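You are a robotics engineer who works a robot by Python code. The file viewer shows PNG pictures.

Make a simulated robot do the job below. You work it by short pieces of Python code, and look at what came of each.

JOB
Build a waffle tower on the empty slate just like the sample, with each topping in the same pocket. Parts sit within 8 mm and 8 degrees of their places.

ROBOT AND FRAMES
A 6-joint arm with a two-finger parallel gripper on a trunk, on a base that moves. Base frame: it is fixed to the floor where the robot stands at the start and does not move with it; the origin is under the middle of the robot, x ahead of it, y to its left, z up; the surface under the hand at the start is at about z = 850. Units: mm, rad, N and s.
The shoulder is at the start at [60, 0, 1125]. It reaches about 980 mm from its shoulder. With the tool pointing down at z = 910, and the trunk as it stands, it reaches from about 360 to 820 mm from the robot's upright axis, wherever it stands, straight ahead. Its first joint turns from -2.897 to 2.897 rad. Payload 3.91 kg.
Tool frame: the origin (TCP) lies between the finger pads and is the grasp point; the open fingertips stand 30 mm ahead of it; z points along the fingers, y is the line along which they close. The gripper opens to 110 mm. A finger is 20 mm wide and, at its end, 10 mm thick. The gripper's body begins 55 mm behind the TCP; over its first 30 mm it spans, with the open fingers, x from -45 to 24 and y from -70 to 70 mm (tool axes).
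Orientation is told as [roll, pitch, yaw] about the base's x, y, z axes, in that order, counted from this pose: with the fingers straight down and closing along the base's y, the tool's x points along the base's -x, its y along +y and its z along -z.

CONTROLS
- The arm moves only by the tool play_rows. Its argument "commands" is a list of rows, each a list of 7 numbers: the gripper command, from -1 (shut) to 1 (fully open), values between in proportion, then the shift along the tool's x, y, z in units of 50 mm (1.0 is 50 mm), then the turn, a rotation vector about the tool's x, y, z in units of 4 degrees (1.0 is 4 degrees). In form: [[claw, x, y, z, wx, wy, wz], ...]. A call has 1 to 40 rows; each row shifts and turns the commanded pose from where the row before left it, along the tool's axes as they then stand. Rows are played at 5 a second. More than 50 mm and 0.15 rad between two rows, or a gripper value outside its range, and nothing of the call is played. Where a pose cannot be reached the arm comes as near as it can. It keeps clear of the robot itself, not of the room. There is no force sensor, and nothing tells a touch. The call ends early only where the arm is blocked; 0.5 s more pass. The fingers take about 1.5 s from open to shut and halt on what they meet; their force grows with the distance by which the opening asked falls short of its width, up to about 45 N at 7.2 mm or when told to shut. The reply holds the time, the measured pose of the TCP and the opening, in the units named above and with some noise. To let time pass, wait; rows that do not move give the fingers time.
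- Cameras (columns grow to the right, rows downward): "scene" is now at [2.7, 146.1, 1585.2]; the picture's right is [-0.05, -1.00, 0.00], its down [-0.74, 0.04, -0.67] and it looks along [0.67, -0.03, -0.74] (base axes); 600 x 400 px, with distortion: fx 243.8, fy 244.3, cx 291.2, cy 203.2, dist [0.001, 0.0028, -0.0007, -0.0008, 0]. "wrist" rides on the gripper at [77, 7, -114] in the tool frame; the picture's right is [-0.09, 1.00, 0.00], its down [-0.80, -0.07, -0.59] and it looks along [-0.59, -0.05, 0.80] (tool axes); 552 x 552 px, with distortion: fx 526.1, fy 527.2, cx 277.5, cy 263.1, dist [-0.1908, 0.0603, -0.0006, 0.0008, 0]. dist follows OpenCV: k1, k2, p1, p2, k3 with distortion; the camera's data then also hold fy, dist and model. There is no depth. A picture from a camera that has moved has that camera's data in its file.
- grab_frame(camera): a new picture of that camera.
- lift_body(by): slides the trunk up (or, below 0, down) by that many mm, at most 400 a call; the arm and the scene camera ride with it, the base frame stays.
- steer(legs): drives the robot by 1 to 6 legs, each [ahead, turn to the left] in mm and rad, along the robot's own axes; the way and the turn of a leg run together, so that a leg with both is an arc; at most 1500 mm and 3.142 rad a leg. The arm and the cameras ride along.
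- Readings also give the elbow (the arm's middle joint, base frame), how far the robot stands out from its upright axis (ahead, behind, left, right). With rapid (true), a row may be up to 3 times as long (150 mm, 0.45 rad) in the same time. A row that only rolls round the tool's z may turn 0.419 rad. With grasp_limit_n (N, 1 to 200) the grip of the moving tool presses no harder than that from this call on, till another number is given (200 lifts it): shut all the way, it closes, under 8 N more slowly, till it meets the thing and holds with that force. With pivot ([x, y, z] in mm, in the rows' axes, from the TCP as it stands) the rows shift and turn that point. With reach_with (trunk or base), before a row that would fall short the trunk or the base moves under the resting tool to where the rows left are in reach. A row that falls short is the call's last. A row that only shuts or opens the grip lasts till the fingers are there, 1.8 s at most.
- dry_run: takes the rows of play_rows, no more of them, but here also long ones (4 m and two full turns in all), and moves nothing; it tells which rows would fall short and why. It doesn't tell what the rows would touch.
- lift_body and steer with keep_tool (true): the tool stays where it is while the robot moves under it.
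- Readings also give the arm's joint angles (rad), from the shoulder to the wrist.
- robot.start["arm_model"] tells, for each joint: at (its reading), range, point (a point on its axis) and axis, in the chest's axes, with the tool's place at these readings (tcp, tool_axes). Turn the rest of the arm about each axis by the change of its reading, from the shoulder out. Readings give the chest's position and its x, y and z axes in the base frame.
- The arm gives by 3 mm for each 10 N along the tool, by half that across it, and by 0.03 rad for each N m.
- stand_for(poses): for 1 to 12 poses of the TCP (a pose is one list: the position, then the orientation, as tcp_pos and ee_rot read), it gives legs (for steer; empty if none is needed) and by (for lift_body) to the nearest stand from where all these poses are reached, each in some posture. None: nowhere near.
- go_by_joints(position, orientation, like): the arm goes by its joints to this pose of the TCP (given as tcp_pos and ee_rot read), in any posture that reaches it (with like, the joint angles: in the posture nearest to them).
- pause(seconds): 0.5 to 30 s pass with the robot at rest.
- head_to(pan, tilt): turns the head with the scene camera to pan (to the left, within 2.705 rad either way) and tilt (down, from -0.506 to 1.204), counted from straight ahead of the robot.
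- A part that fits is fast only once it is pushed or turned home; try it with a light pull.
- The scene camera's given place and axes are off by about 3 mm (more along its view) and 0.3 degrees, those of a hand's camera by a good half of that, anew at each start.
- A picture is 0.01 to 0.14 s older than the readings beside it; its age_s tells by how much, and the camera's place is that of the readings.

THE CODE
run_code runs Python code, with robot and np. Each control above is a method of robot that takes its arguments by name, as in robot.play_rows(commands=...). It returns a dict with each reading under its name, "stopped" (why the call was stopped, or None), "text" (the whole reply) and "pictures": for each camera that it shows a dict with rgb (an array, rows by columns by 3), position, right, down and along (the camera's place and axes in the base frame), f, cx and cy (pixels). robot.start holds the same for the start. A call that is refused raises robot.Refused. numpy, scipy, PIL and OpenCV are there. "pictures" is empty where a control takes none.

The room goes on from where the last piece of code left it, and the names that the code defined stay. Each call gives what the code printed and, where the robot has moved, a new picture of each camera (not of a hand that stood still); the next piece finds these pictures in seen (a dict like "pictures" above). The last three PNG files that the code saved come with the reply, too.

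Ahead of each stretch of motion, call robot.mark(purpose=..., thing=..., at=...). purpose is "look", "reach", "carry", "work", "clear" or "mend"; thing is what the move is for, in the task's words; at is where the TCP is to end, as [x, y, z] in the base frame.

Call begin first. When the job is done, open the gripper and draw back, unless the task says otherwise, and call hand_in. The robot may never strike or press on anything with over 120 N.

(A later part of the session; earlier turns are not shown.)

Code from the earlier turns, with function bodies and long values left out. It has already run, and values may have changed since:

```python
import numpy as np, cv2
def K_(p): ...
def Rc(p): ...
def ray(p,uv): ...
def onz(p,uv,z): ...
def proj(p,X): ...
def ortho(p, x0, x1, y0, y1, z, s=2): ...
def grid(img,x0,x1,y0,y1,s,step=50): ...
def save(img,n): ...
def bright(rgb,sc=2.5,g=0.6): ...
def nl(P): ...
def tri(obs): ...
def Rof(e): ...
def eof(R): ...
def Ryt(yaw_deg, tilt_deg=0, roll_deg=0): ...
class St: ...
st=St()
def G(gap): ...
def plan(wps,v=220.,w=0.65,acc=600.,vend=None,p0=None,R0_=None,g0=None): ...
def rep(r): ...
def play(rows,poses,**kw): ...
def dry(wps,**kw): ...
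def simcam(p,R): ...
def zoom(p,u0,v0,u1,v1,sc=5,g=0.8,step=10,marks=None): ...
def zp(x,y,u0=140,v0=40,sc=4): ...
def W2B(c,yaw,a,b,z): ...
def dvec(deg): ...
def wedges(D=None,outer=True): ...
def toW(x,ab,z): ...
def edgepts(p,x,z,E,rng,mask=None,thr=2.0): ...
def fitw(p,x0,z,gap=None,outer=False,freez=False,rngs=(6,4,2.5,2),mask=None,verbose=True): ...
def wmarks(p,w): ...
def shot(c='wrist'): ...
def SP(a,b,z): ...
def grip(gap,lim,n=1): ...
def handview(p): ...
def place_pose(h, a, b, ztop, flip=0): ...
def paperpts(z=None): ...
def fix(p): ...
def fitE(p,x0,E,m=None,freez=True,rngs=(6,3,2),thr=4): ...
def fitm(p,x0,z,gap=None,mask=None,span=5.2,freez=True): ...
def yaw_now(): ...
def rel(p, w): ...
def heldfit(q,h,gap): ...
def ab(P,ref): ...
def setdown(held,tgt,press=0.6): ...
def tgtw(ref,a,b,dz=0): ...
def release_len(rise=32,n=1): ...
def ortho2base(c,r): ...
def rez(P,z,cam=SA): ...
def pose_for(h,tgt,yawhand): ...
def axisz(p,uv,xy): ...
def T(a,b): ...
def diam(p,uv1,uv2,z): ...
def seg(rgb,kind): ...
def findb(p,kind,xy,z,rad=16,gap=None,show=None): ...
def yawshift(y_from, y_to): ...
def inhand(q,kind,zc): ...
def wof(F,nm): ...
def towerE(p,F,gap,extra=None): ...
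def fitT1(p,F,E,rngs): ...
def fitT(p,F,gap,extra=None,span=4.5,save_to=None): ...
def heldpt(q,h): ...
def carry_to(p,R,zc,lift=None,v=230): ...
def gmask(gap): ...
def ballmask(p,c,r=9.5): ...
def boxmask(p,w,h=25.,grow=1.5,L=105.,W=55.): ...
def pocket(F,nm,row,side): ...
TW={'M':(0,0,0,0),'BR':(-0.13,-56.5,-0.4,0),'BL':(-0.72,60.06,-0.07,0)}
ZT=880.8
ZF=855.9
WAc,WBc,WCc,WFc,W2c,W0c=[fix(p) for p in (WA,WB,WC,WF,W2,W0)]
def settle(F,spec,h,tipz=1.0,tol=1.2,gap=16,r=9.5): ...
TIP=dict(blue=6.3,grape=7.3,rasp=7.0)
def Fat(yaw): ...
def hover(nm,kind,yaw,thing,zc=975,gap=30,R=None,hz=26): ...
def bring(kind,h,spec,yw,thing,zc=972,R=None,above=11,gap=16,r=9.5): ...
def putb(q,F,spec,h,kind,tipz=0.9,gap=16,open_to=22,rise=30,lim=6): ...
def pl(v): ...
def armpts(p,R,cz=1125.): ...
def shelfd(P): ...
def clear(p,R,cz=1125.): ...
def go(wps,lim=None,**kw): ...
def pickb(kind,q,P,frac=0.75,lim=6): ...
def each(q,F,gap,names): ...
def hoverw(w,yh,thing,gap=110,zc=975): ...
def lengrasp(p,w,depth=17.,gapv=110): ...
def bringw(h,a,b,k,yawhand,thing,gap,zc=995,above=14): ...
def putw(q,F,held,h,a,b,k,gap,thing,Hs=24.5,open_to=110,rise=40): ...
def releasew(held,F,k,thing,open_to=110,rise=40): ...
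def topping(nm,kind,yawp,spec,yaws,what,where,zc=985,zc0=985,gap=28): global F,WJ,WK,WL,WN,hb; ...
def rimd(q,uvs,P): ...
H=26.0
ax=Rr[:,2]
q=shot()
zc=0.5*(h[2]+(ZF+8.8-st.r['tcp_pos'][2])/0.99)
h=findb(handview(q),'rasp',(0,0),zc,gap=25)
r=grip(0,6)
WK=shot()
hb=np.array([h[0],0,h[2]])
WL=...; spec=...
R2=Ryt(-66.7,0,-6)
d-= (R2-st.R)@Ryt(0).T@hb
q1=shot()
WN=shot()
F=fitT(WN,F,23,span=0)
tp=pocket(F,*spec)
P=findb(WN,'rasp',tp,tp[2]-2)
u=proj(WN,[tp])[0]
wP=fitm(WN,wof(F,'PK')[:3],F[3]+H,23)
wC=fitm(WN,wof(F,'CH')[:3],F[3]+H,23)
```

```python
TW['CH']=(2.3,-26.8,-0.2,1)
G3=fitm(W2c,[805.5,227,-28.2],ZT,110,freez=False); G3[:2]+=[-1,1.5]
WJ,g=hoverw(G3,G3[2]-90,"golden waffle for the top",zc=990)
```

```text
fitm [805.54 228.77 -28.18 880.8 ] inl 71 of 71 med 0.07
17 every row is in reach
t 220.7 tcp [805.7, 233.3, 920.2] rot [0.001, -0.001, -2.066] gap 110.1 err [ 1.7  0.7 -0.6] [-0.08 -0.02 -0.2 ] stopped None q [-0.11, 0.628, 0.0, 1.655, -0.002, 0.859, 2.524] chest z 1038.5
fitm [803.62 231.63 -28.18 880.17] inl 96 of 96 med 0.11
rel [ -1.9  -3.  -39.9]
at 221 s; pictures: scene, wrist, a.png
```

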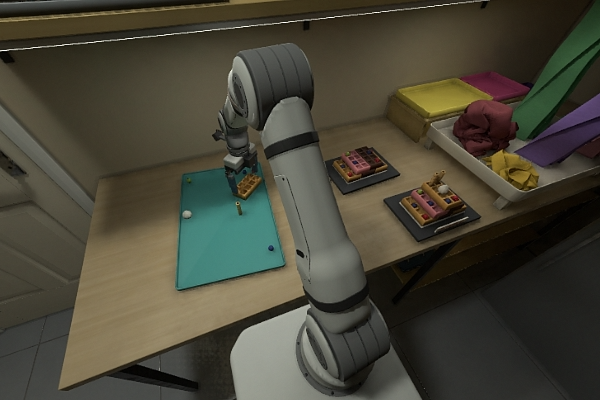

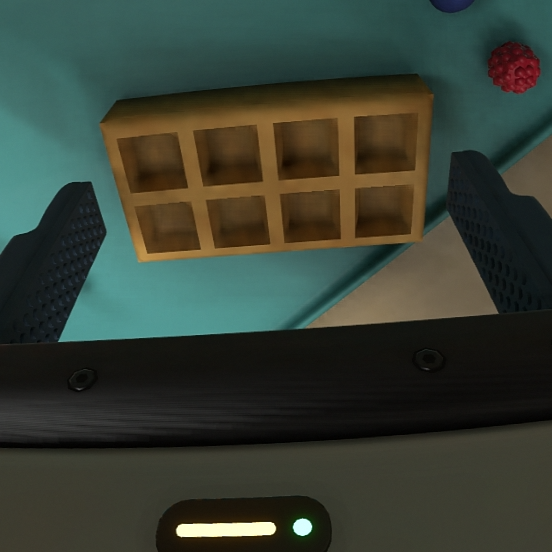

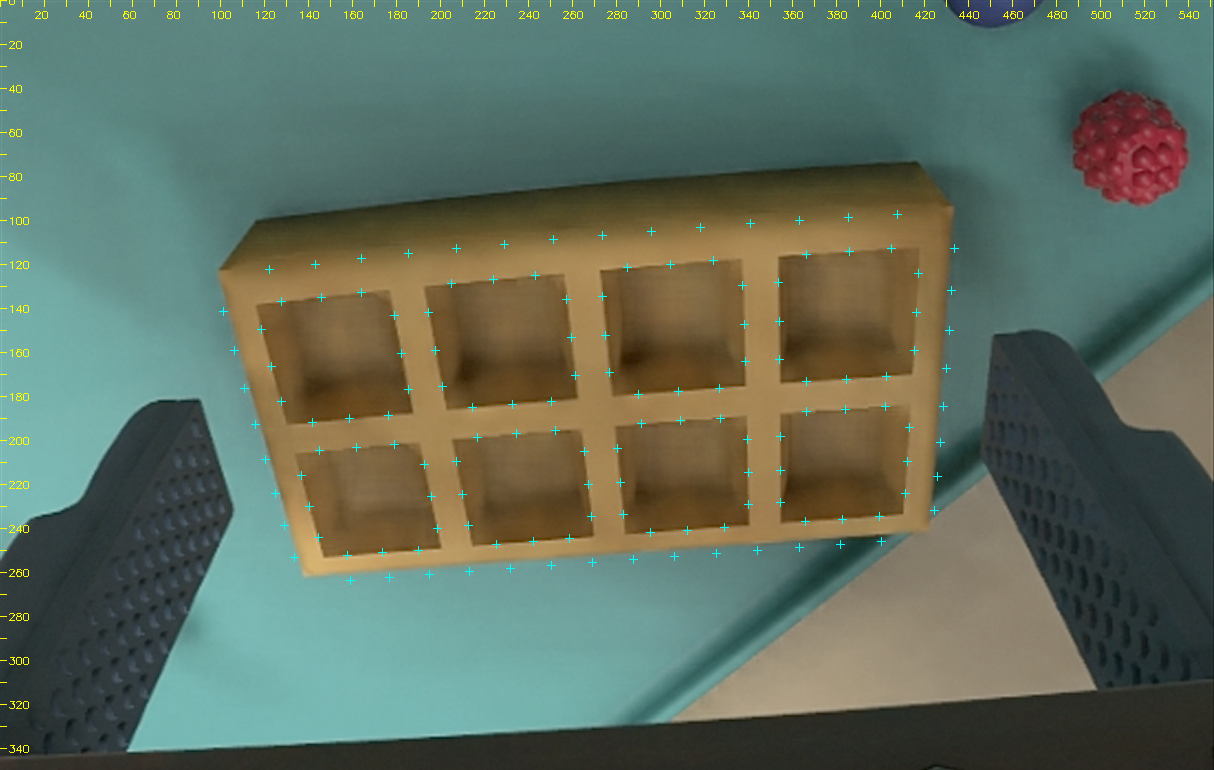

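```python
WK,hk=lengrasp(WJ,g,depth=15.5)
WL,F,held,hk=bringw(hk,0.3,0.6,2,-66.7,"golden waffle to the top",105,zc=1008,above=14)
```

```text
t 221.4 tcp [805.1, 231.4, 912.8] rot [0.001, -0.001, -2.066] gap 110.1 err [ 2.9  1.8 -0.6] [-0.08 -0.02 -0.25] stopped None q [-0.106, 0.634, 0.0, 1.669, -0.002, 0.838, 2.519] chest z 1038.4
fitm [  0.5   -0.73  90.01 -32.37] inl 96 of 96 med 0.1
t 222.4 tcp [803.4, 229.3, 894.9] rot [0.001, -0.003, -2.066] gap 110.1 err [ 1.6 -0.5 -0.7] [-0.18  0.03 -0.25] stopped None q [-0.106, 0.658, 0.0, 1.684, -0.002, 0.799, 2.519] chest z 1038.4
fitm [ -0.68   0.65  90.02 -14.17] inl 92 of 94 med 0.09
t 223.3 tcp [803.7, 229.5, 894.8] rot [0.001, -0.003, -2.066] gap 104.8 err [ 1.9 -0.3 -0.8] [-0.18  0.03 -0.25] stopped None q [-0.106, 0.66, 0.0, 1.682, -0.002, 0.801, 2.519] chest z 1038.5
fitm [-1.070e+00  5.000e-02  9.000e+01 -1.393e+01] inl 92 of 92 med 0.09
t 227.0 tcp [902.3, -191.1, 971.1] rot [-0.004, 0.003, -1.164] gap 104.8 err [ 1.6  0.5 -0.8] [ 0.07  0.28 -0.14] stopped None q [0.625, 0.707, 0.0, 1.354, -0.002, 1.084, 0.887] chest z 1038.5
fitm [-1.080e+00  5.000e-02  9.000e+01 -1.393e+01] inl 92 of 92 med 0.08
tower [ 899.53 -191.12   23.37  891.72] inl 53 of 56
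held vs tower [[0.48 0.44]] 0.01 65.47 err [-0.5  0.1 -0.8]
at 227 s; pictures: scene, wrist, a.png
```

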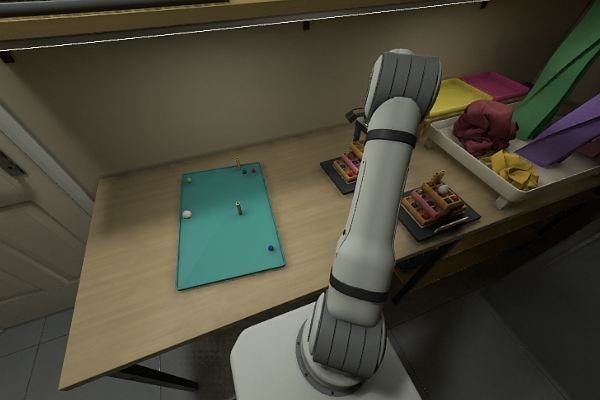

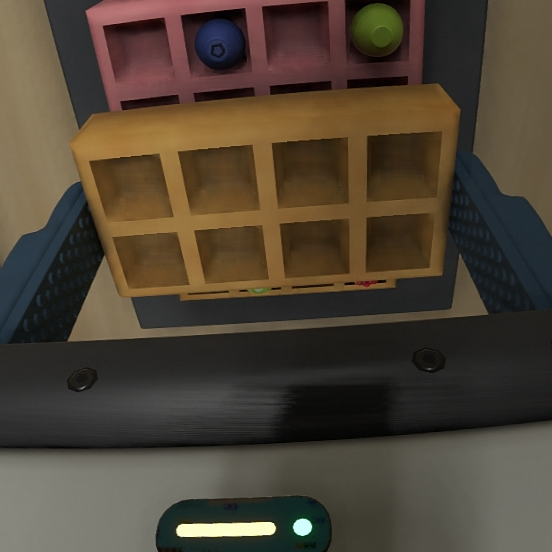

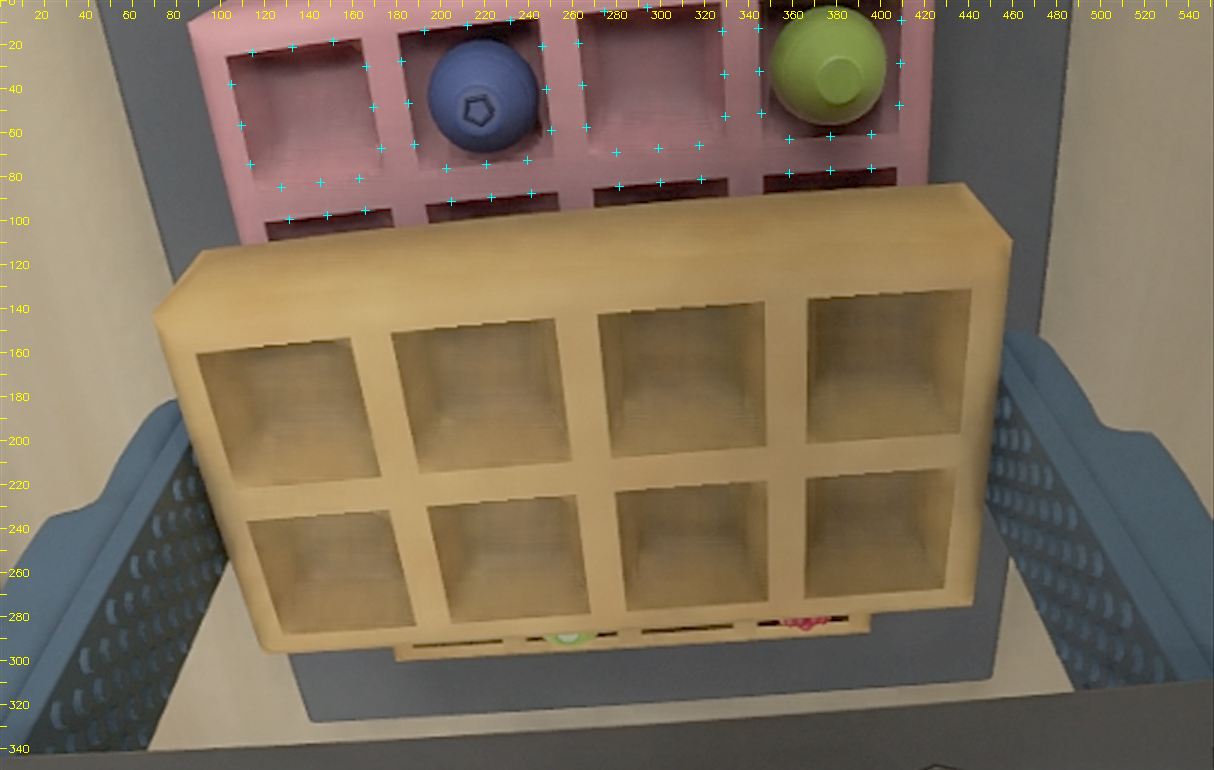

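```python
WO,F,e,dz=putw(WL,F,held,hk,0.3,0.5,2,105,"top waffle",Hs=25.95,rise=36); TW['TOP']=e
```

```text
delta [ -0.19  -0.02 -14.17] -0.11
t 227.7 tcp [901.4, -191.7, 958.5] rot [-0.002, 0.001, -1.164] gap 104.8 err [ 0.9 -0.   0.7] [ 0.01  0.13 -0.03] stopped None q [0.625, 0.719, 0.0, 1.372, 0.0, 1.052, 0.887] chest z 1038.5
fitm [-1.110e+00  5.000e-02  8.999e+01 -1.390e+01] inl 92 of 92 med 0.09
tower [ 900.46 -191.02   23.28  892.71] inl 58 of 63
held vs tower [-0.13  1.02] 0.02 51.97 err [-0.2  0.5  0.8]
t 228.2 tcp [901.4, -191.7, 958.1] rot [-0.002, 0.003, -1.164] gap 109.7 err [ 0.9 -0.   0.3] [ 0.11  0.17 -0.03] stopped None q [0.625, 0.719, 0.0, 1.374, 0.0, 1.051, 0.887] chest z 1038.4
t 229.2 tcp [901.0, -191.3, 991.7] rot [-0.002, 0.001, -1.164] gap 109.7 err [ 0.5  0.4 -2.1] [ 0.01  0.13 -0.03] stopped None q [0.625, 0.684, 0.0, 1.333, 0.0, 1.124, 0.887] chest z 1038.4
fitm [ 900.34 -190.84   23.34  943.86] inl 96 of 96 med 0.11
tower [ 900.82 -191.72   23.27  892.08] inl 67 of 74
placed [-0.09  1.  ] 0.07 dz 51.78
at 229 s; pictures: scene, wrist
```

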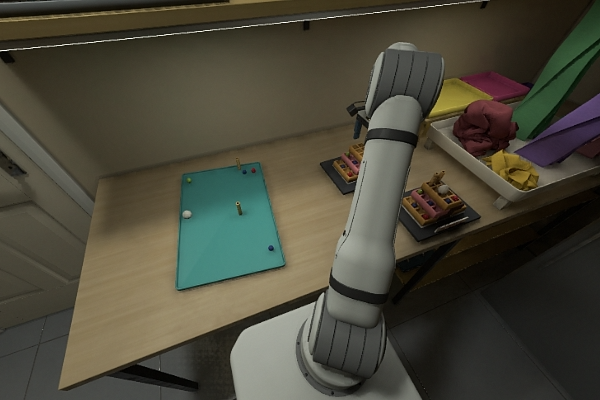

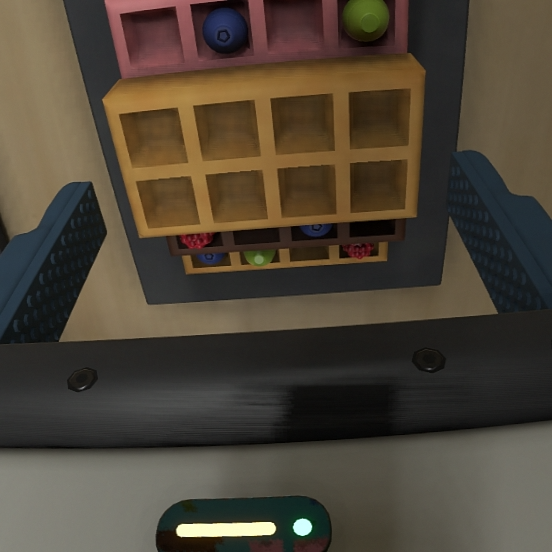

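```python
def settle(F,spec,h,tipz=1.0,tol=1.3,gap=16,r=9.5):
    for it in range(3):
        q=shot(); F=fitT(q,F,gap,extra=ballmask(q,heldpt(q,h),r),span=0)
        tp=pocket(F,*spec); d=tp-heldpt(q,h); d[2]=tp[2]+tipz+30-q['tcp'][2]; print('left',d.round(2))
        if np.linalg.norm(d[:2])<tol and -1.3<d[2]<0.55: return F
        if it==2 and np.linalg.norm(d[:2])<1.8 and -2<d[2]<0.7: return F
        if it==2 or np.linalg.norm(d)>5: raise RuntimeError('not settled')
        go([(st.p+0.8*d+[0,0,0.5*(d[2]>0)],None,None)],v=20)
def topping(nm,kind,yawp,spec,yaws,what,where,zc=985,zc0=985,gap=28):
    global WJ,WK,WL,WN,F,hb
    WJ,P=hover(nm,kind,yawp,f"{what} for the {where}",zc=zc0,gap=gap)
    if P is None or np.linalg.norm((P-WJ['tcp'])[:2])>8: raise RuntimeError('not where expected')
    WK,hb=pickb(kind,WJ,P)
    WL,F=bring(kind,hb,spec,yaws,f"{what} to the {where}, pocket {spec[1]}",zc=zc)
    save(np.hstack([zoom(WK,190,110,350,270,4,0.6),zoom(WL,190,110,350,270,4,0.6)]),'b.png')
    h2=findb(handview(WL),kind,(0,0),hb[2],rad=12,gap=16.5)
    if h2 is None or abs(h2[0]-hb[0])>1.3: print('check the hold'); return
    hb[0]=(hb[0]+h2[0])/2
    F,WN=putb(WL,F,spec,hb,kind,tipz=1.1)
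TIP.update(blue=6.6,rasp=7.2)
topping('r2','rasp',-72,('TOP',1,-1),-66.7,'raspberry','top waffle',zc=1005,zc0=1000)
```

```text
16 every row is in reach
t 232.6 tcp [895.9, 218.5, 909.8] rot [-0.001, 0.0, -1.254] gap 28.2 err [ 4.5  1.  -2.1] [-0.02  0.05  0.15] stopped None q [-0.028, 0.806, 0.0, 1.347, 0.0, 0.991, 1.632] chest z 1038.4
rasp [891.5 218.1 864.7] dia 16.5 uv [266.  171.6]
t 233.4 tcp [893.0, 218.4, 892.0] rot [-0.001, 0.0, -1.254] gap 28.2 err [ 2.8  1.4 -1.4] [-0.02  0.05  0.15] stopped None q [-0.028, 0.829, 0.0, 1.358, 0.0, 0.956, 1.632] chest z 1038.4
tips over floor 6.8
rasp [  0.4  -1.2 -28. ] dia 16.6 uv [266.4 197.1]
t 234.6 tcp [892.7, 217.8, 893.1] rot [-0.001, 0.0, -1.254] gap 16.6 err [ 2.5  0.8 -0.3] [-0.02  0.05  0.15] stopped None q [-0.028, 0.827, 0.0, 1.36, 0.0, 0.956, 1.632] chest z 1038.5
t 238.4 tcp [871.7, -216.4, 984.8] rot [0.0, -0.004, -1.169] gap 16.6 err [ 1.4  0.1 -0.2] [-0.21 -0.09 -0.28] stopped None q [0.677, 0.635, 0.0, 1.445, -0.002, 1.059, 0.841] chest z 1038.5
tower [ 900.4  -190.48   23.3   891.12] inl 119 of 126
pocket - held [  0.23   0.11 -13.44] err [-0.2  0.9 -0.5]
rasp [  1.4   0.2 -28. ] dia 18.2 uv [271.2 199.6]
d [  0.02   0.58 -10.31]
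t 239.2 tcp [870.0, -214.9, 973.8] rot [0.0, -0.004, -1.169] gap 16.6 err [-0.3  1.  -0.9] [-0.21 -0.09 -0.28] stopped None q [0.677, 0.644, 0.0, 1.459, -0.003, 1.037, 0.841] chest z 1038.4
tower [ 900.78 -190.32   23.29  891.88] inl 116 of 121
left [ 0.91 -0.01  0.21]
t 239.7 tcp [870.2, -214.9, 973.6] rot [-0.001, -0.004, -1.16] gap 22.2 err [-0.1  1.  -1.1] [-0.23 -0.04  0.24] stopped None q [0.677, 0.644, 0.0, 1.459, -0.003, 1.035, 0.833] chest z 1038.4
t 240.7 tcp [870.9, -215.8, 1004.2] rot [-0.001, -0.004, -1.16] gap 22.2 err [ 0.6  0.1 -0.5] [-0.23 -0.04  0.24] stopped None q [0.675, 0.616, 0.0, 1.421, -0.003, 1.103, 0.834] chest z 1038.4
tower [ 900.57 -191.01   23.22  891.66] inl 133 of 136
rasp [ 869.9 -216.8  941.7] dia 16.9 uv [267.7 150.8]
in pocket [-0.7 -0.4 -2. ]
at 241 s; pictures: scene, wrist, a.png, b.png, c.png
```

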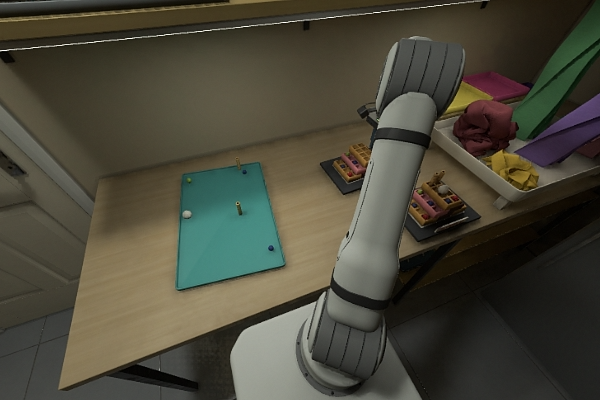

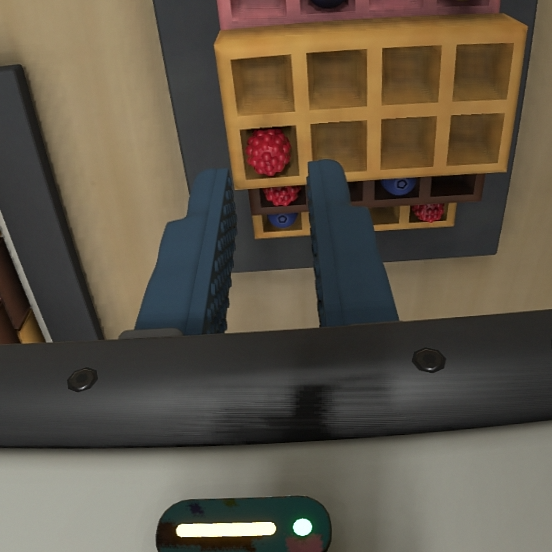

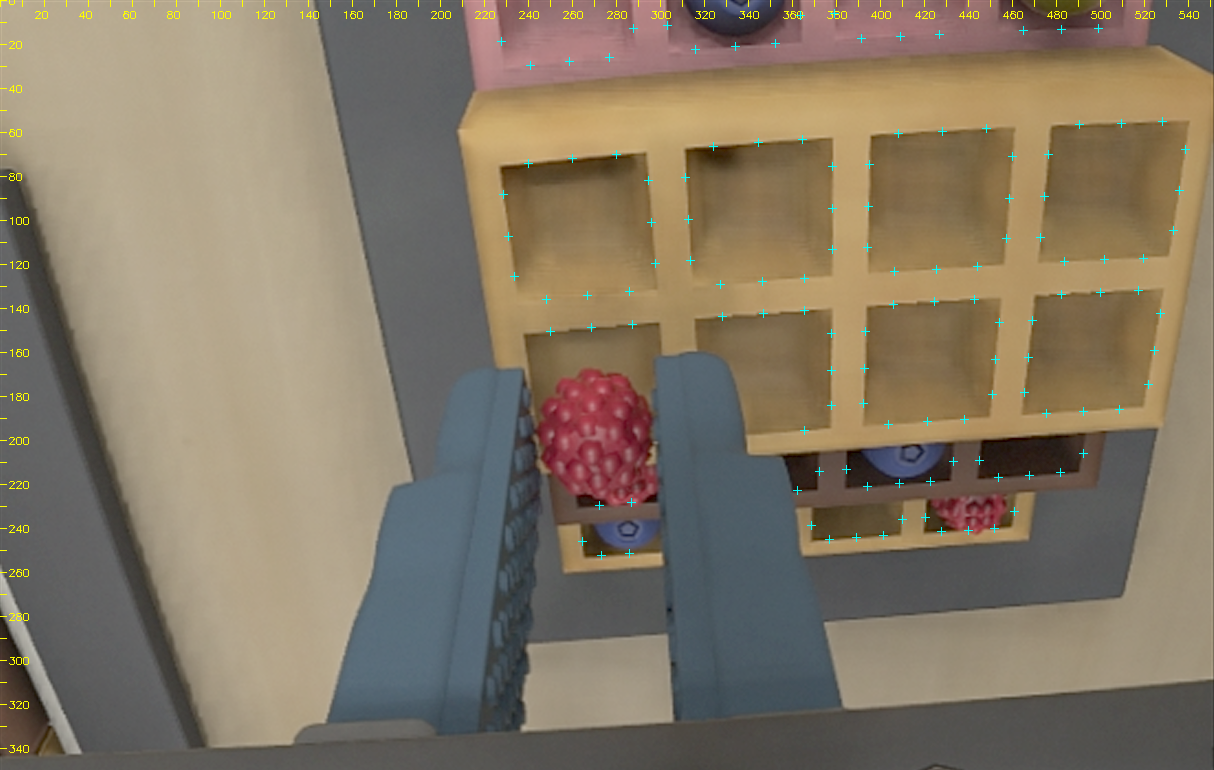

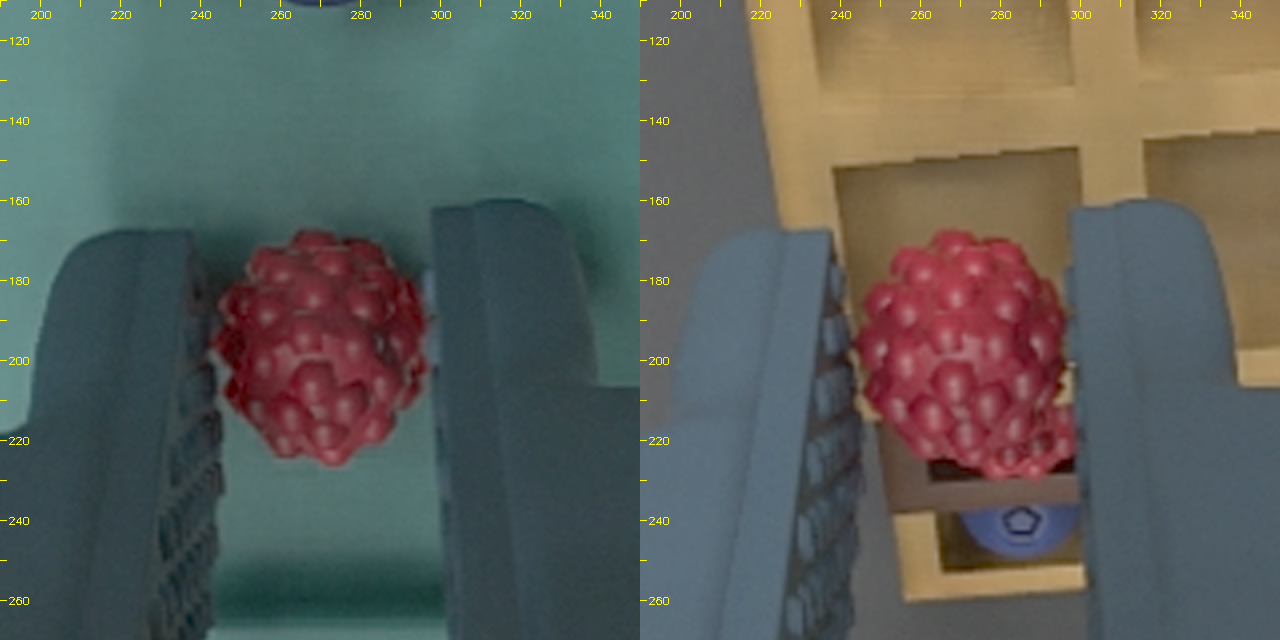

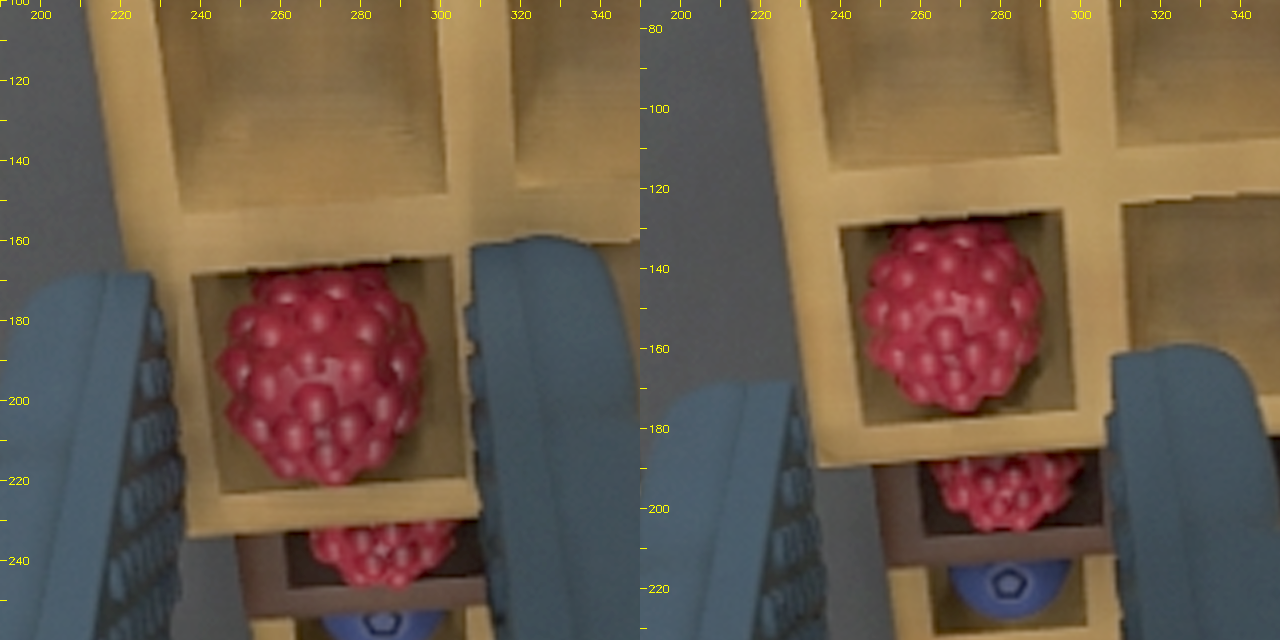

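```python
topping('b1','blue',-70,('TOP',1,1),-66.7,'blueberry','top waffle',zc=1005,zc0=1000)
```

```text
18 every row is in reach
t 244.5 tcp [556.4, 136.6, 911.6] rot [-0.005, 0.001, -1.219] gap 28.3 err [ 2.5  2.3 -0.3] [-0.04  0.29  0.16] stopped None q [-0.183, 0.155, 0.0, 2.505, 0.0, 0.483, 1.751] chest z 1038.4
blue [554.7 134.1 863.7] dia 15.8 uv [266.8 170.4]
t 245.3 tcp [554.6, 133.2, 890.8] rot [-0.003, 0.001, -1.219] gap 28.3 err [ 1.3  0.4 -1.5] [-0.01  0.18  0.16] stopped None q [-0.18, 0.208, 0.0, 2.524, 0.0, 0.412, 1.745] chest z 1038.4
tips over floor 5.9
blue [ -0.6   0.2 -28.1] dia 15.7 uv [270.7 193.6]
t 247.0 tcp [554.5, 132.8, 890.5] rot [-0.003, 0.001, -1.219] gap 15.2 err [ 1.2  0.  -1.8] [-0.01  0.18  0.16] stopped None q [-0.178, 0.209, 0.0, 2.524, 0.0, 0.41, 1.745] chest z 1038.4
t 250.9 tcp [860.2, -195.0, 984.9] rot [-0.005, -0.001, -1.168] gap 15.2 err [-0.5 -0.5 -0.1] [-0.17  0.24 -0.22] stopped None q [0.649, 0.595, 0.0, 1.511, -0.002, 1.035, 0.867] chest z 1038.4
tower [ 900.05 -191.59   23.32  891.94] inl 133 of 139
pocket - held [  1.55  -0.09 -14.04] err [-1.7 -0.1  1.1]
blue [ -0.6  -0.  -28.1] dia 15.7 uv [270.  193.7]
d [  1.54  -0.08 -11.02]
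t 251.6 tcp [862.9, -194.9, 973.4] rot [-0.005, -0.001, -1.168] gap 15.2 err [ 0.7 -0.3 -0.6] [-0.17  0.24 -0.22] stopped None q [0.648, 0.614, 0.0, 1.513, -0.002, 1.018, 0.869] chest z 1038.4
tower [ 901.13 -191.81   23.28  891.23] inl 73 of 135
left [-0.13 -2.03  0.39]
t 252.0 tcp [863.1, -194.9, 975.9] rot [-0.005, -0.001, -1.168] gap 15.2 err [1.  1.3 1.1] [-0.17  0.24 -0.22] stopped None q [0.649, 0.614, 0.0, 1.511, -0.002, 1.019, 0.867] chest z 1038.4
tower [ 900.26 -191.89   23.24  890.87] inl 129 of 133
left [-1.    0.65 -0.49]
t 252.6 tcp [863.0, -195.3, 973.5] rot [-0.005, -0.001, -1.168] gap 22.4 err [ 0.9  0.9 -1.3] [-0.17  0.24 -0.22] stopped None q [0.649, 0.616, 0.0, 1.51, -0.002, 1.019, 0.867] chest z 1038.4
t 253.6 tcp [863.4, -196.7, 1005.0] rot [-0.005, -0.001, -1.168] gap 22.4 err [ 1.3 -0.5  0.2] [-0.17  0.24 -0.22] stopped None q [0.649, 0.585, 0.0, 1.475, -0.002, 1.084, 0.867] chest z 1038.4
tower [ 899.99 -190.97   23.19  890.41] inl 150 of 154
blue [ 861.  -193.8  940.4] dia 15.6 uv [270.1 142.6]
in pocket [ 0.8 -0.4 -2. ]
at 254 s; pictures: scene, wrist, a.png, b.png, c.png
```

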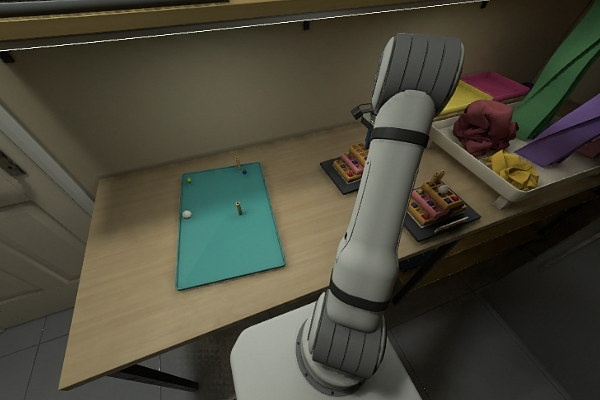

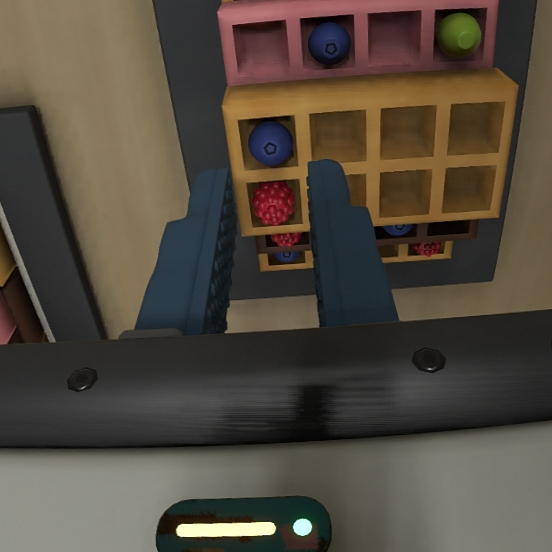

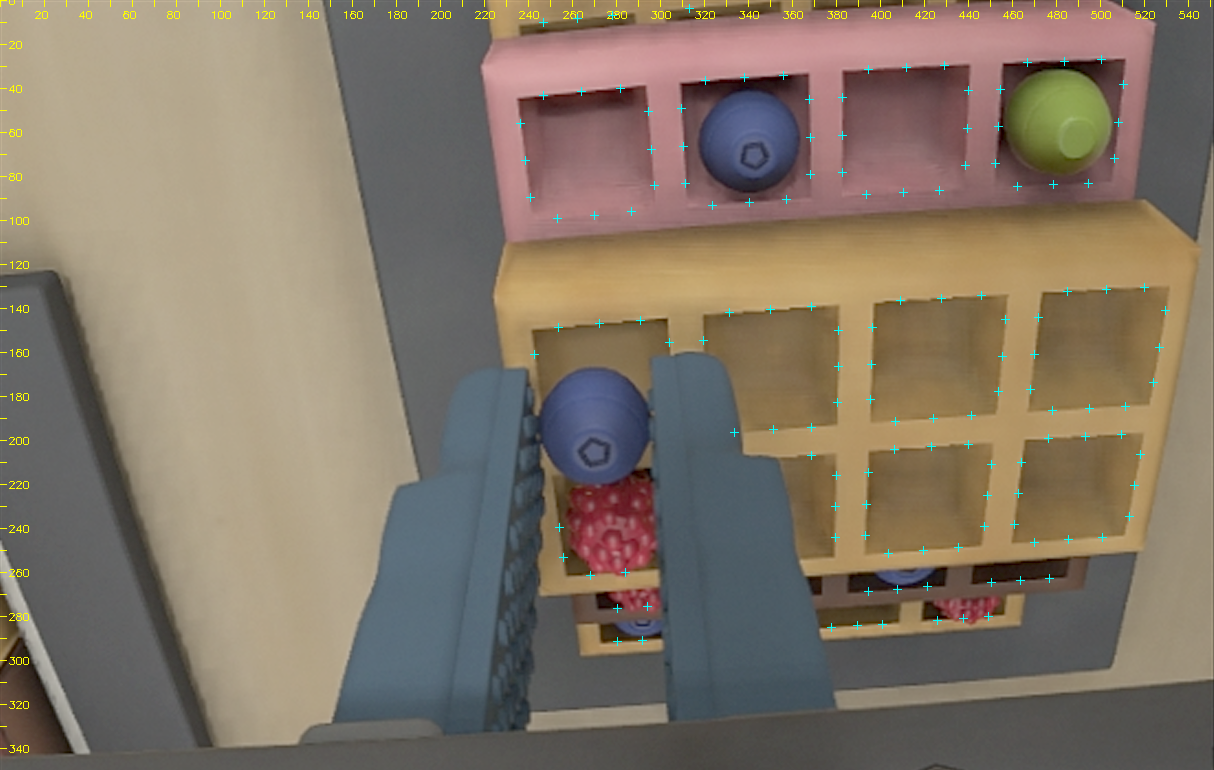

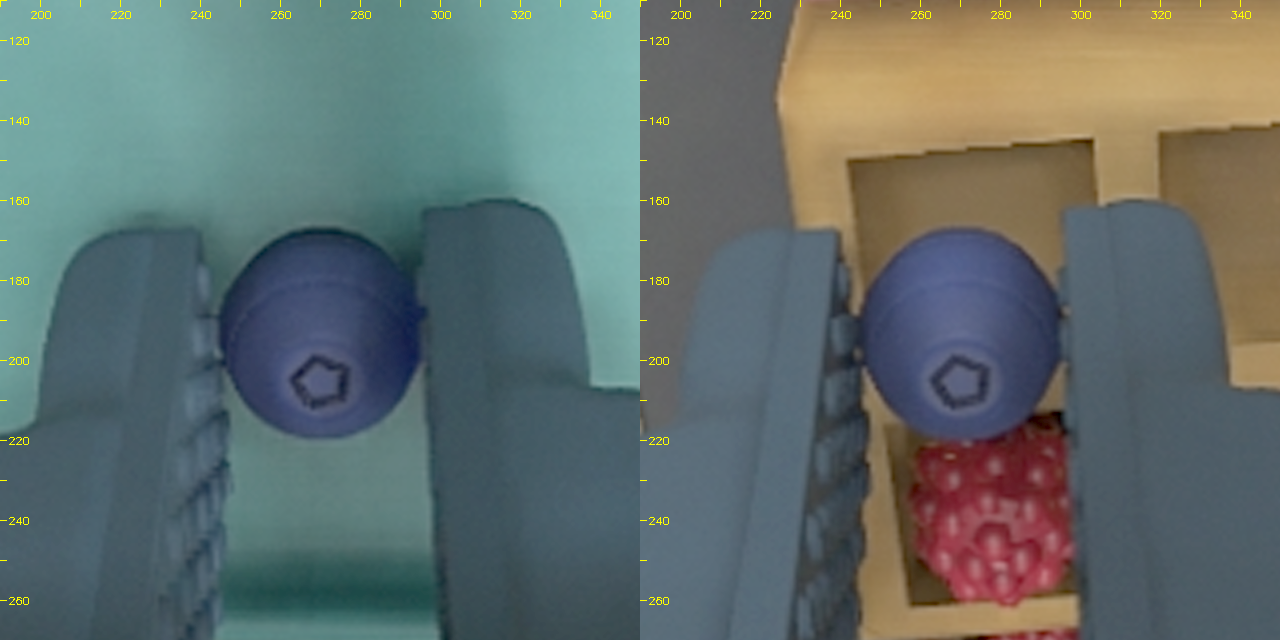

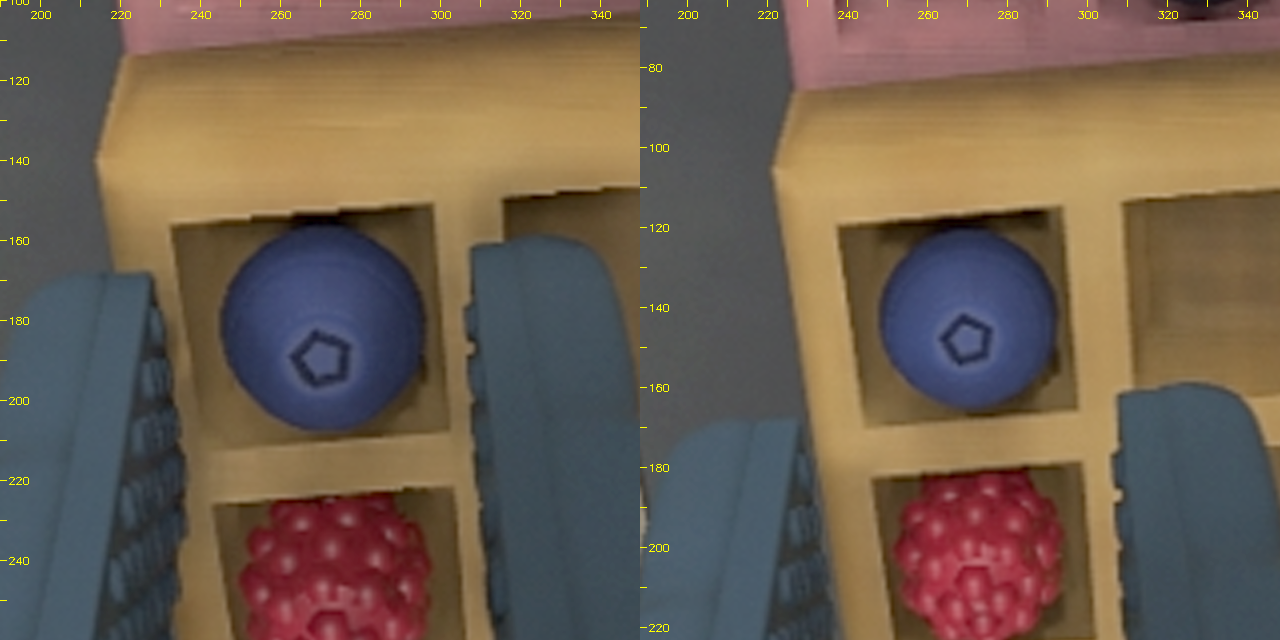

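```python
WN_b1=WN; F_b1=F.copy()
WJ,_=hover('cream','cream',-75,"cream puff",zc=1000,gap=46,hz=36)
save(zoom(WJ,180,70,370,260,5,0.8),'a.png'); save(zoom(WAc,250,150,340,240,10,1.2),'b.png')
```

```text
21 every row is in reach
t 258.1 tcp [681.4, 414.9, 923.5] rot [-0.002, -0.002, -1.306] gap 46.2 err [1.7 0.7 1.6] [-0.14  0.08  0.17] stopped None q [-0.494, 0.649, 0.0, 1.609, 0.0, 0.885, 2.145] chest z 1038.4
at 258 s; pictures: scene, wrist, a.png, b.png
```

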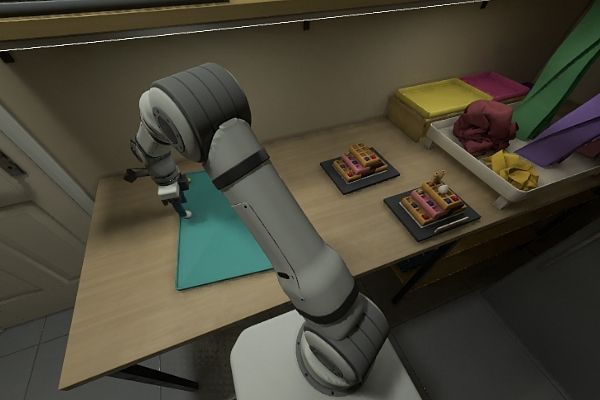

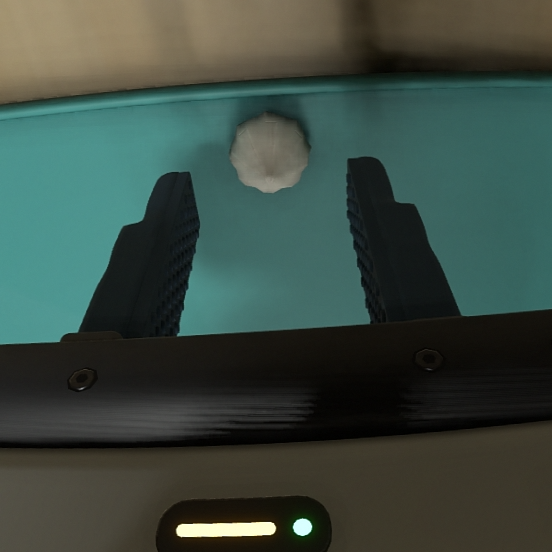

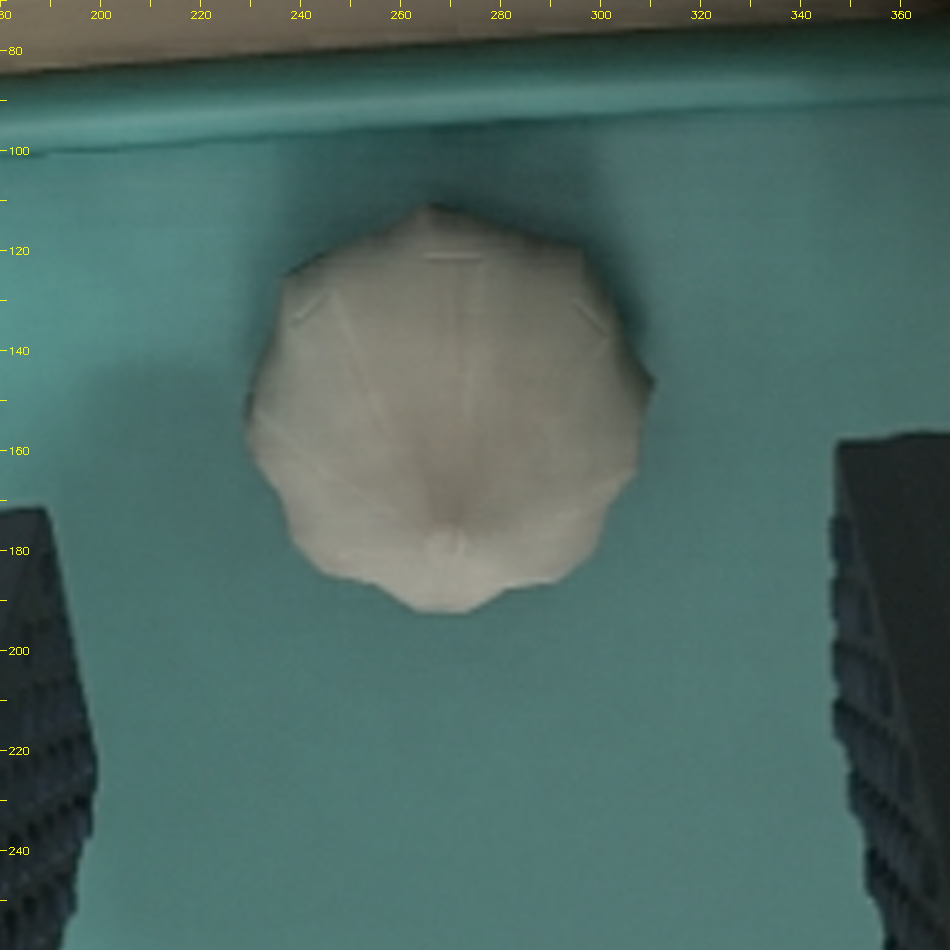

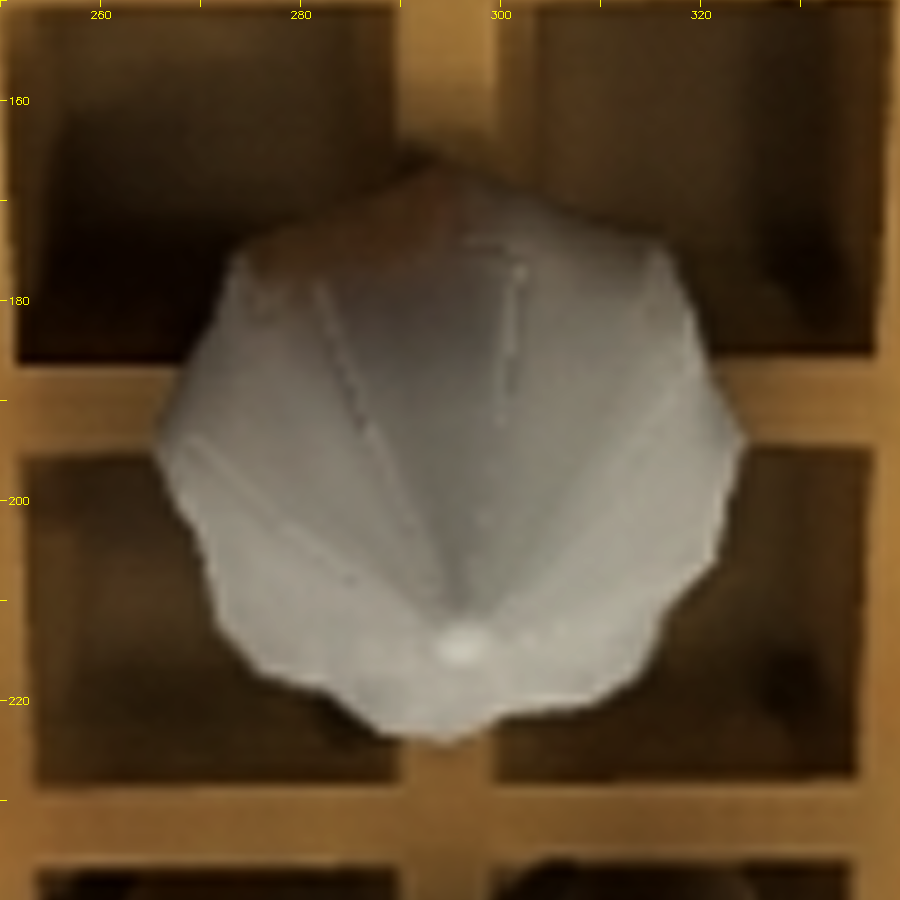

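```python
P=onz(WJ,[(269.8,149.5)],ZF+4.5)[0]; print(P,axisz(WJ,(269,179),P[:2])[0]-ZF,diam(WJ,(229,153),(310.5,146),ZF+4.5))
d=P-WJ['tcp']; e=WJ['tcp']-st.p; t=st.p+d+0.25*e; t[2]=ZF+30+2.3
go([(np.r_[t[:2],t[2]+22],None,None,4),(t,None,None)],v=70)
q=shot(); tip=0.5*(q['tcp'][2]+st.r['tcp_pos'][2])-30-ZF; print('tips over floor',tip)
save(zoom(q,180,100,370,290,5,0.8),'a.png'); WQ=q
```

```text
[679.97476258 413.6726323  860.4       ] 27.68934695180019 29.775129362958566
t 259.2 tcp [682.2, 415.7, 887.8] rot [-0.001, -0.002, -1.311] gap 46.2 err [ 2.8  2.2 -0.4] [-0.13  0.03 -0.11] stopped None q [-0.494, 0.702, 0.0, 1.625, 0.0, 0.819, 2.154] chest z 1038.5
tips over floor 1.878994253371161
at 259 s; pictures: scene, wrist, a.png
```

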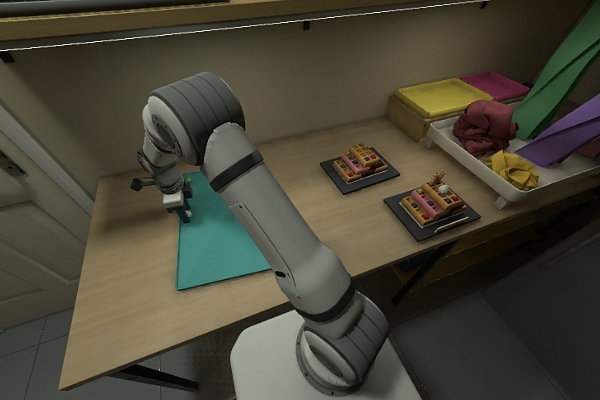

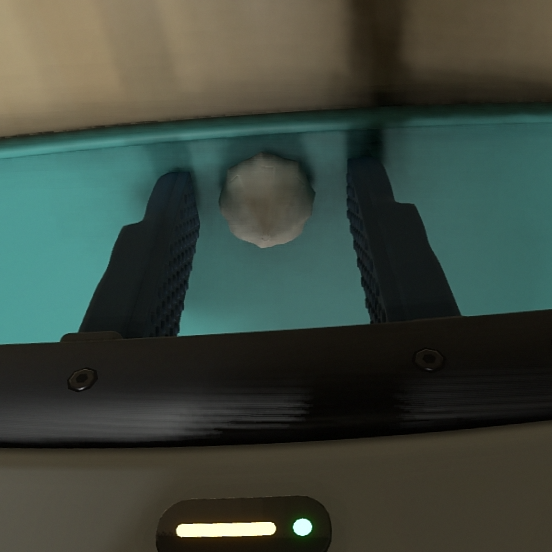

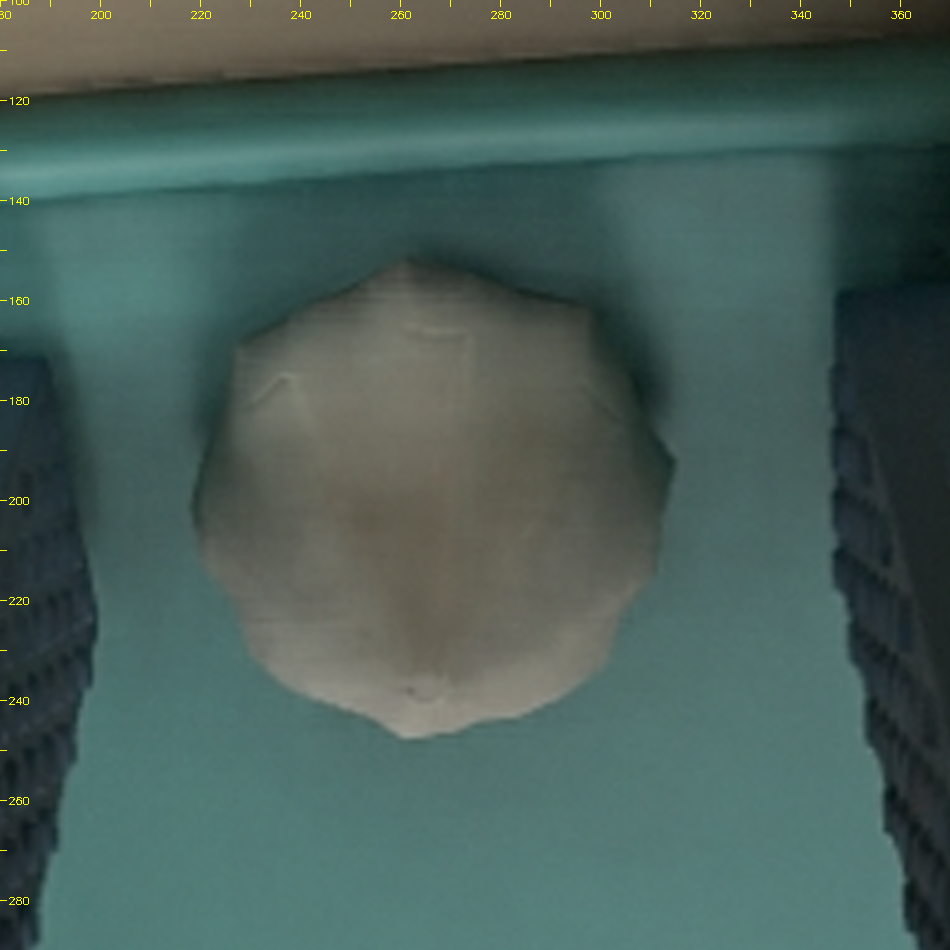

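```python
hc=onz(handview(WQ),[(266.5,196.5)],-27.4)[0]; print(hc)
r=grip(0,6); WK=shot()
if 24<r['finger_gap']<32:
    hc=np.array([hc[0],0,-32.4])   # base of the puff
    yw=-66.7; F=Fat(yw); w=wof(F,'TOP'); tp=np.array([w[0],w[1],w[3]]); pp=tp-Ryt(yw)@Ryt(0).T@hc+[0,0,12]
    robot.mark(purpose="carry",thing="cream puff to the middle of the top waffle",at=(pp-[0,0,12]).tolist())
    go(carry_to(pp,Ryt(yw),1015))
    WL=shot(); F=fitT(WL,F,30,extra=ballmask(WL,heldpt(WL,hc+[0,0,8]),17),save_to='a.png'); w=wof(F,'TOP'); print((np.array([w[0],w[1],w[3]])-heldpt(WL,hc)).round(2))
    save(np.hstack([zoom(WK,190,120,350,280,4,0.7),zoom(WL,190,120,350,280,4,0.8)]),'b.png')
```

```text
[ -0.11629928  -1.13751662 -27.4       ]
t 261.3 tcp [681.3, 414.4, 888.5] rot [-0.003, -0.002, -1.311] gap 28.1 err [1.9 0.9 0.3] [-0.16  0.14 -0.11] stopped None q [-0.494, 0.7, 0.0, 1.625, 0.002, 0.82, 2.154] chest z 1038.4
t 266.0 tcp [901.8, -188.3, 987.9] rot [-0.004, -0.001, -1.167] gap 28.1 err [ 1.9  2.2 -0.5] [-0.14  0.19 -0.16] stopped None q [0.621, 0.686, 0.0, 1.346, -0.005, 1.114, 0.897] chest z 1038.4
tower [ 900.11 -190.47   23.27  891.74] inl 101 of 103
[  0.03  -0.8  -11.54]
at 266 s; pictures: scene, wrist, a.png, b.png
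```

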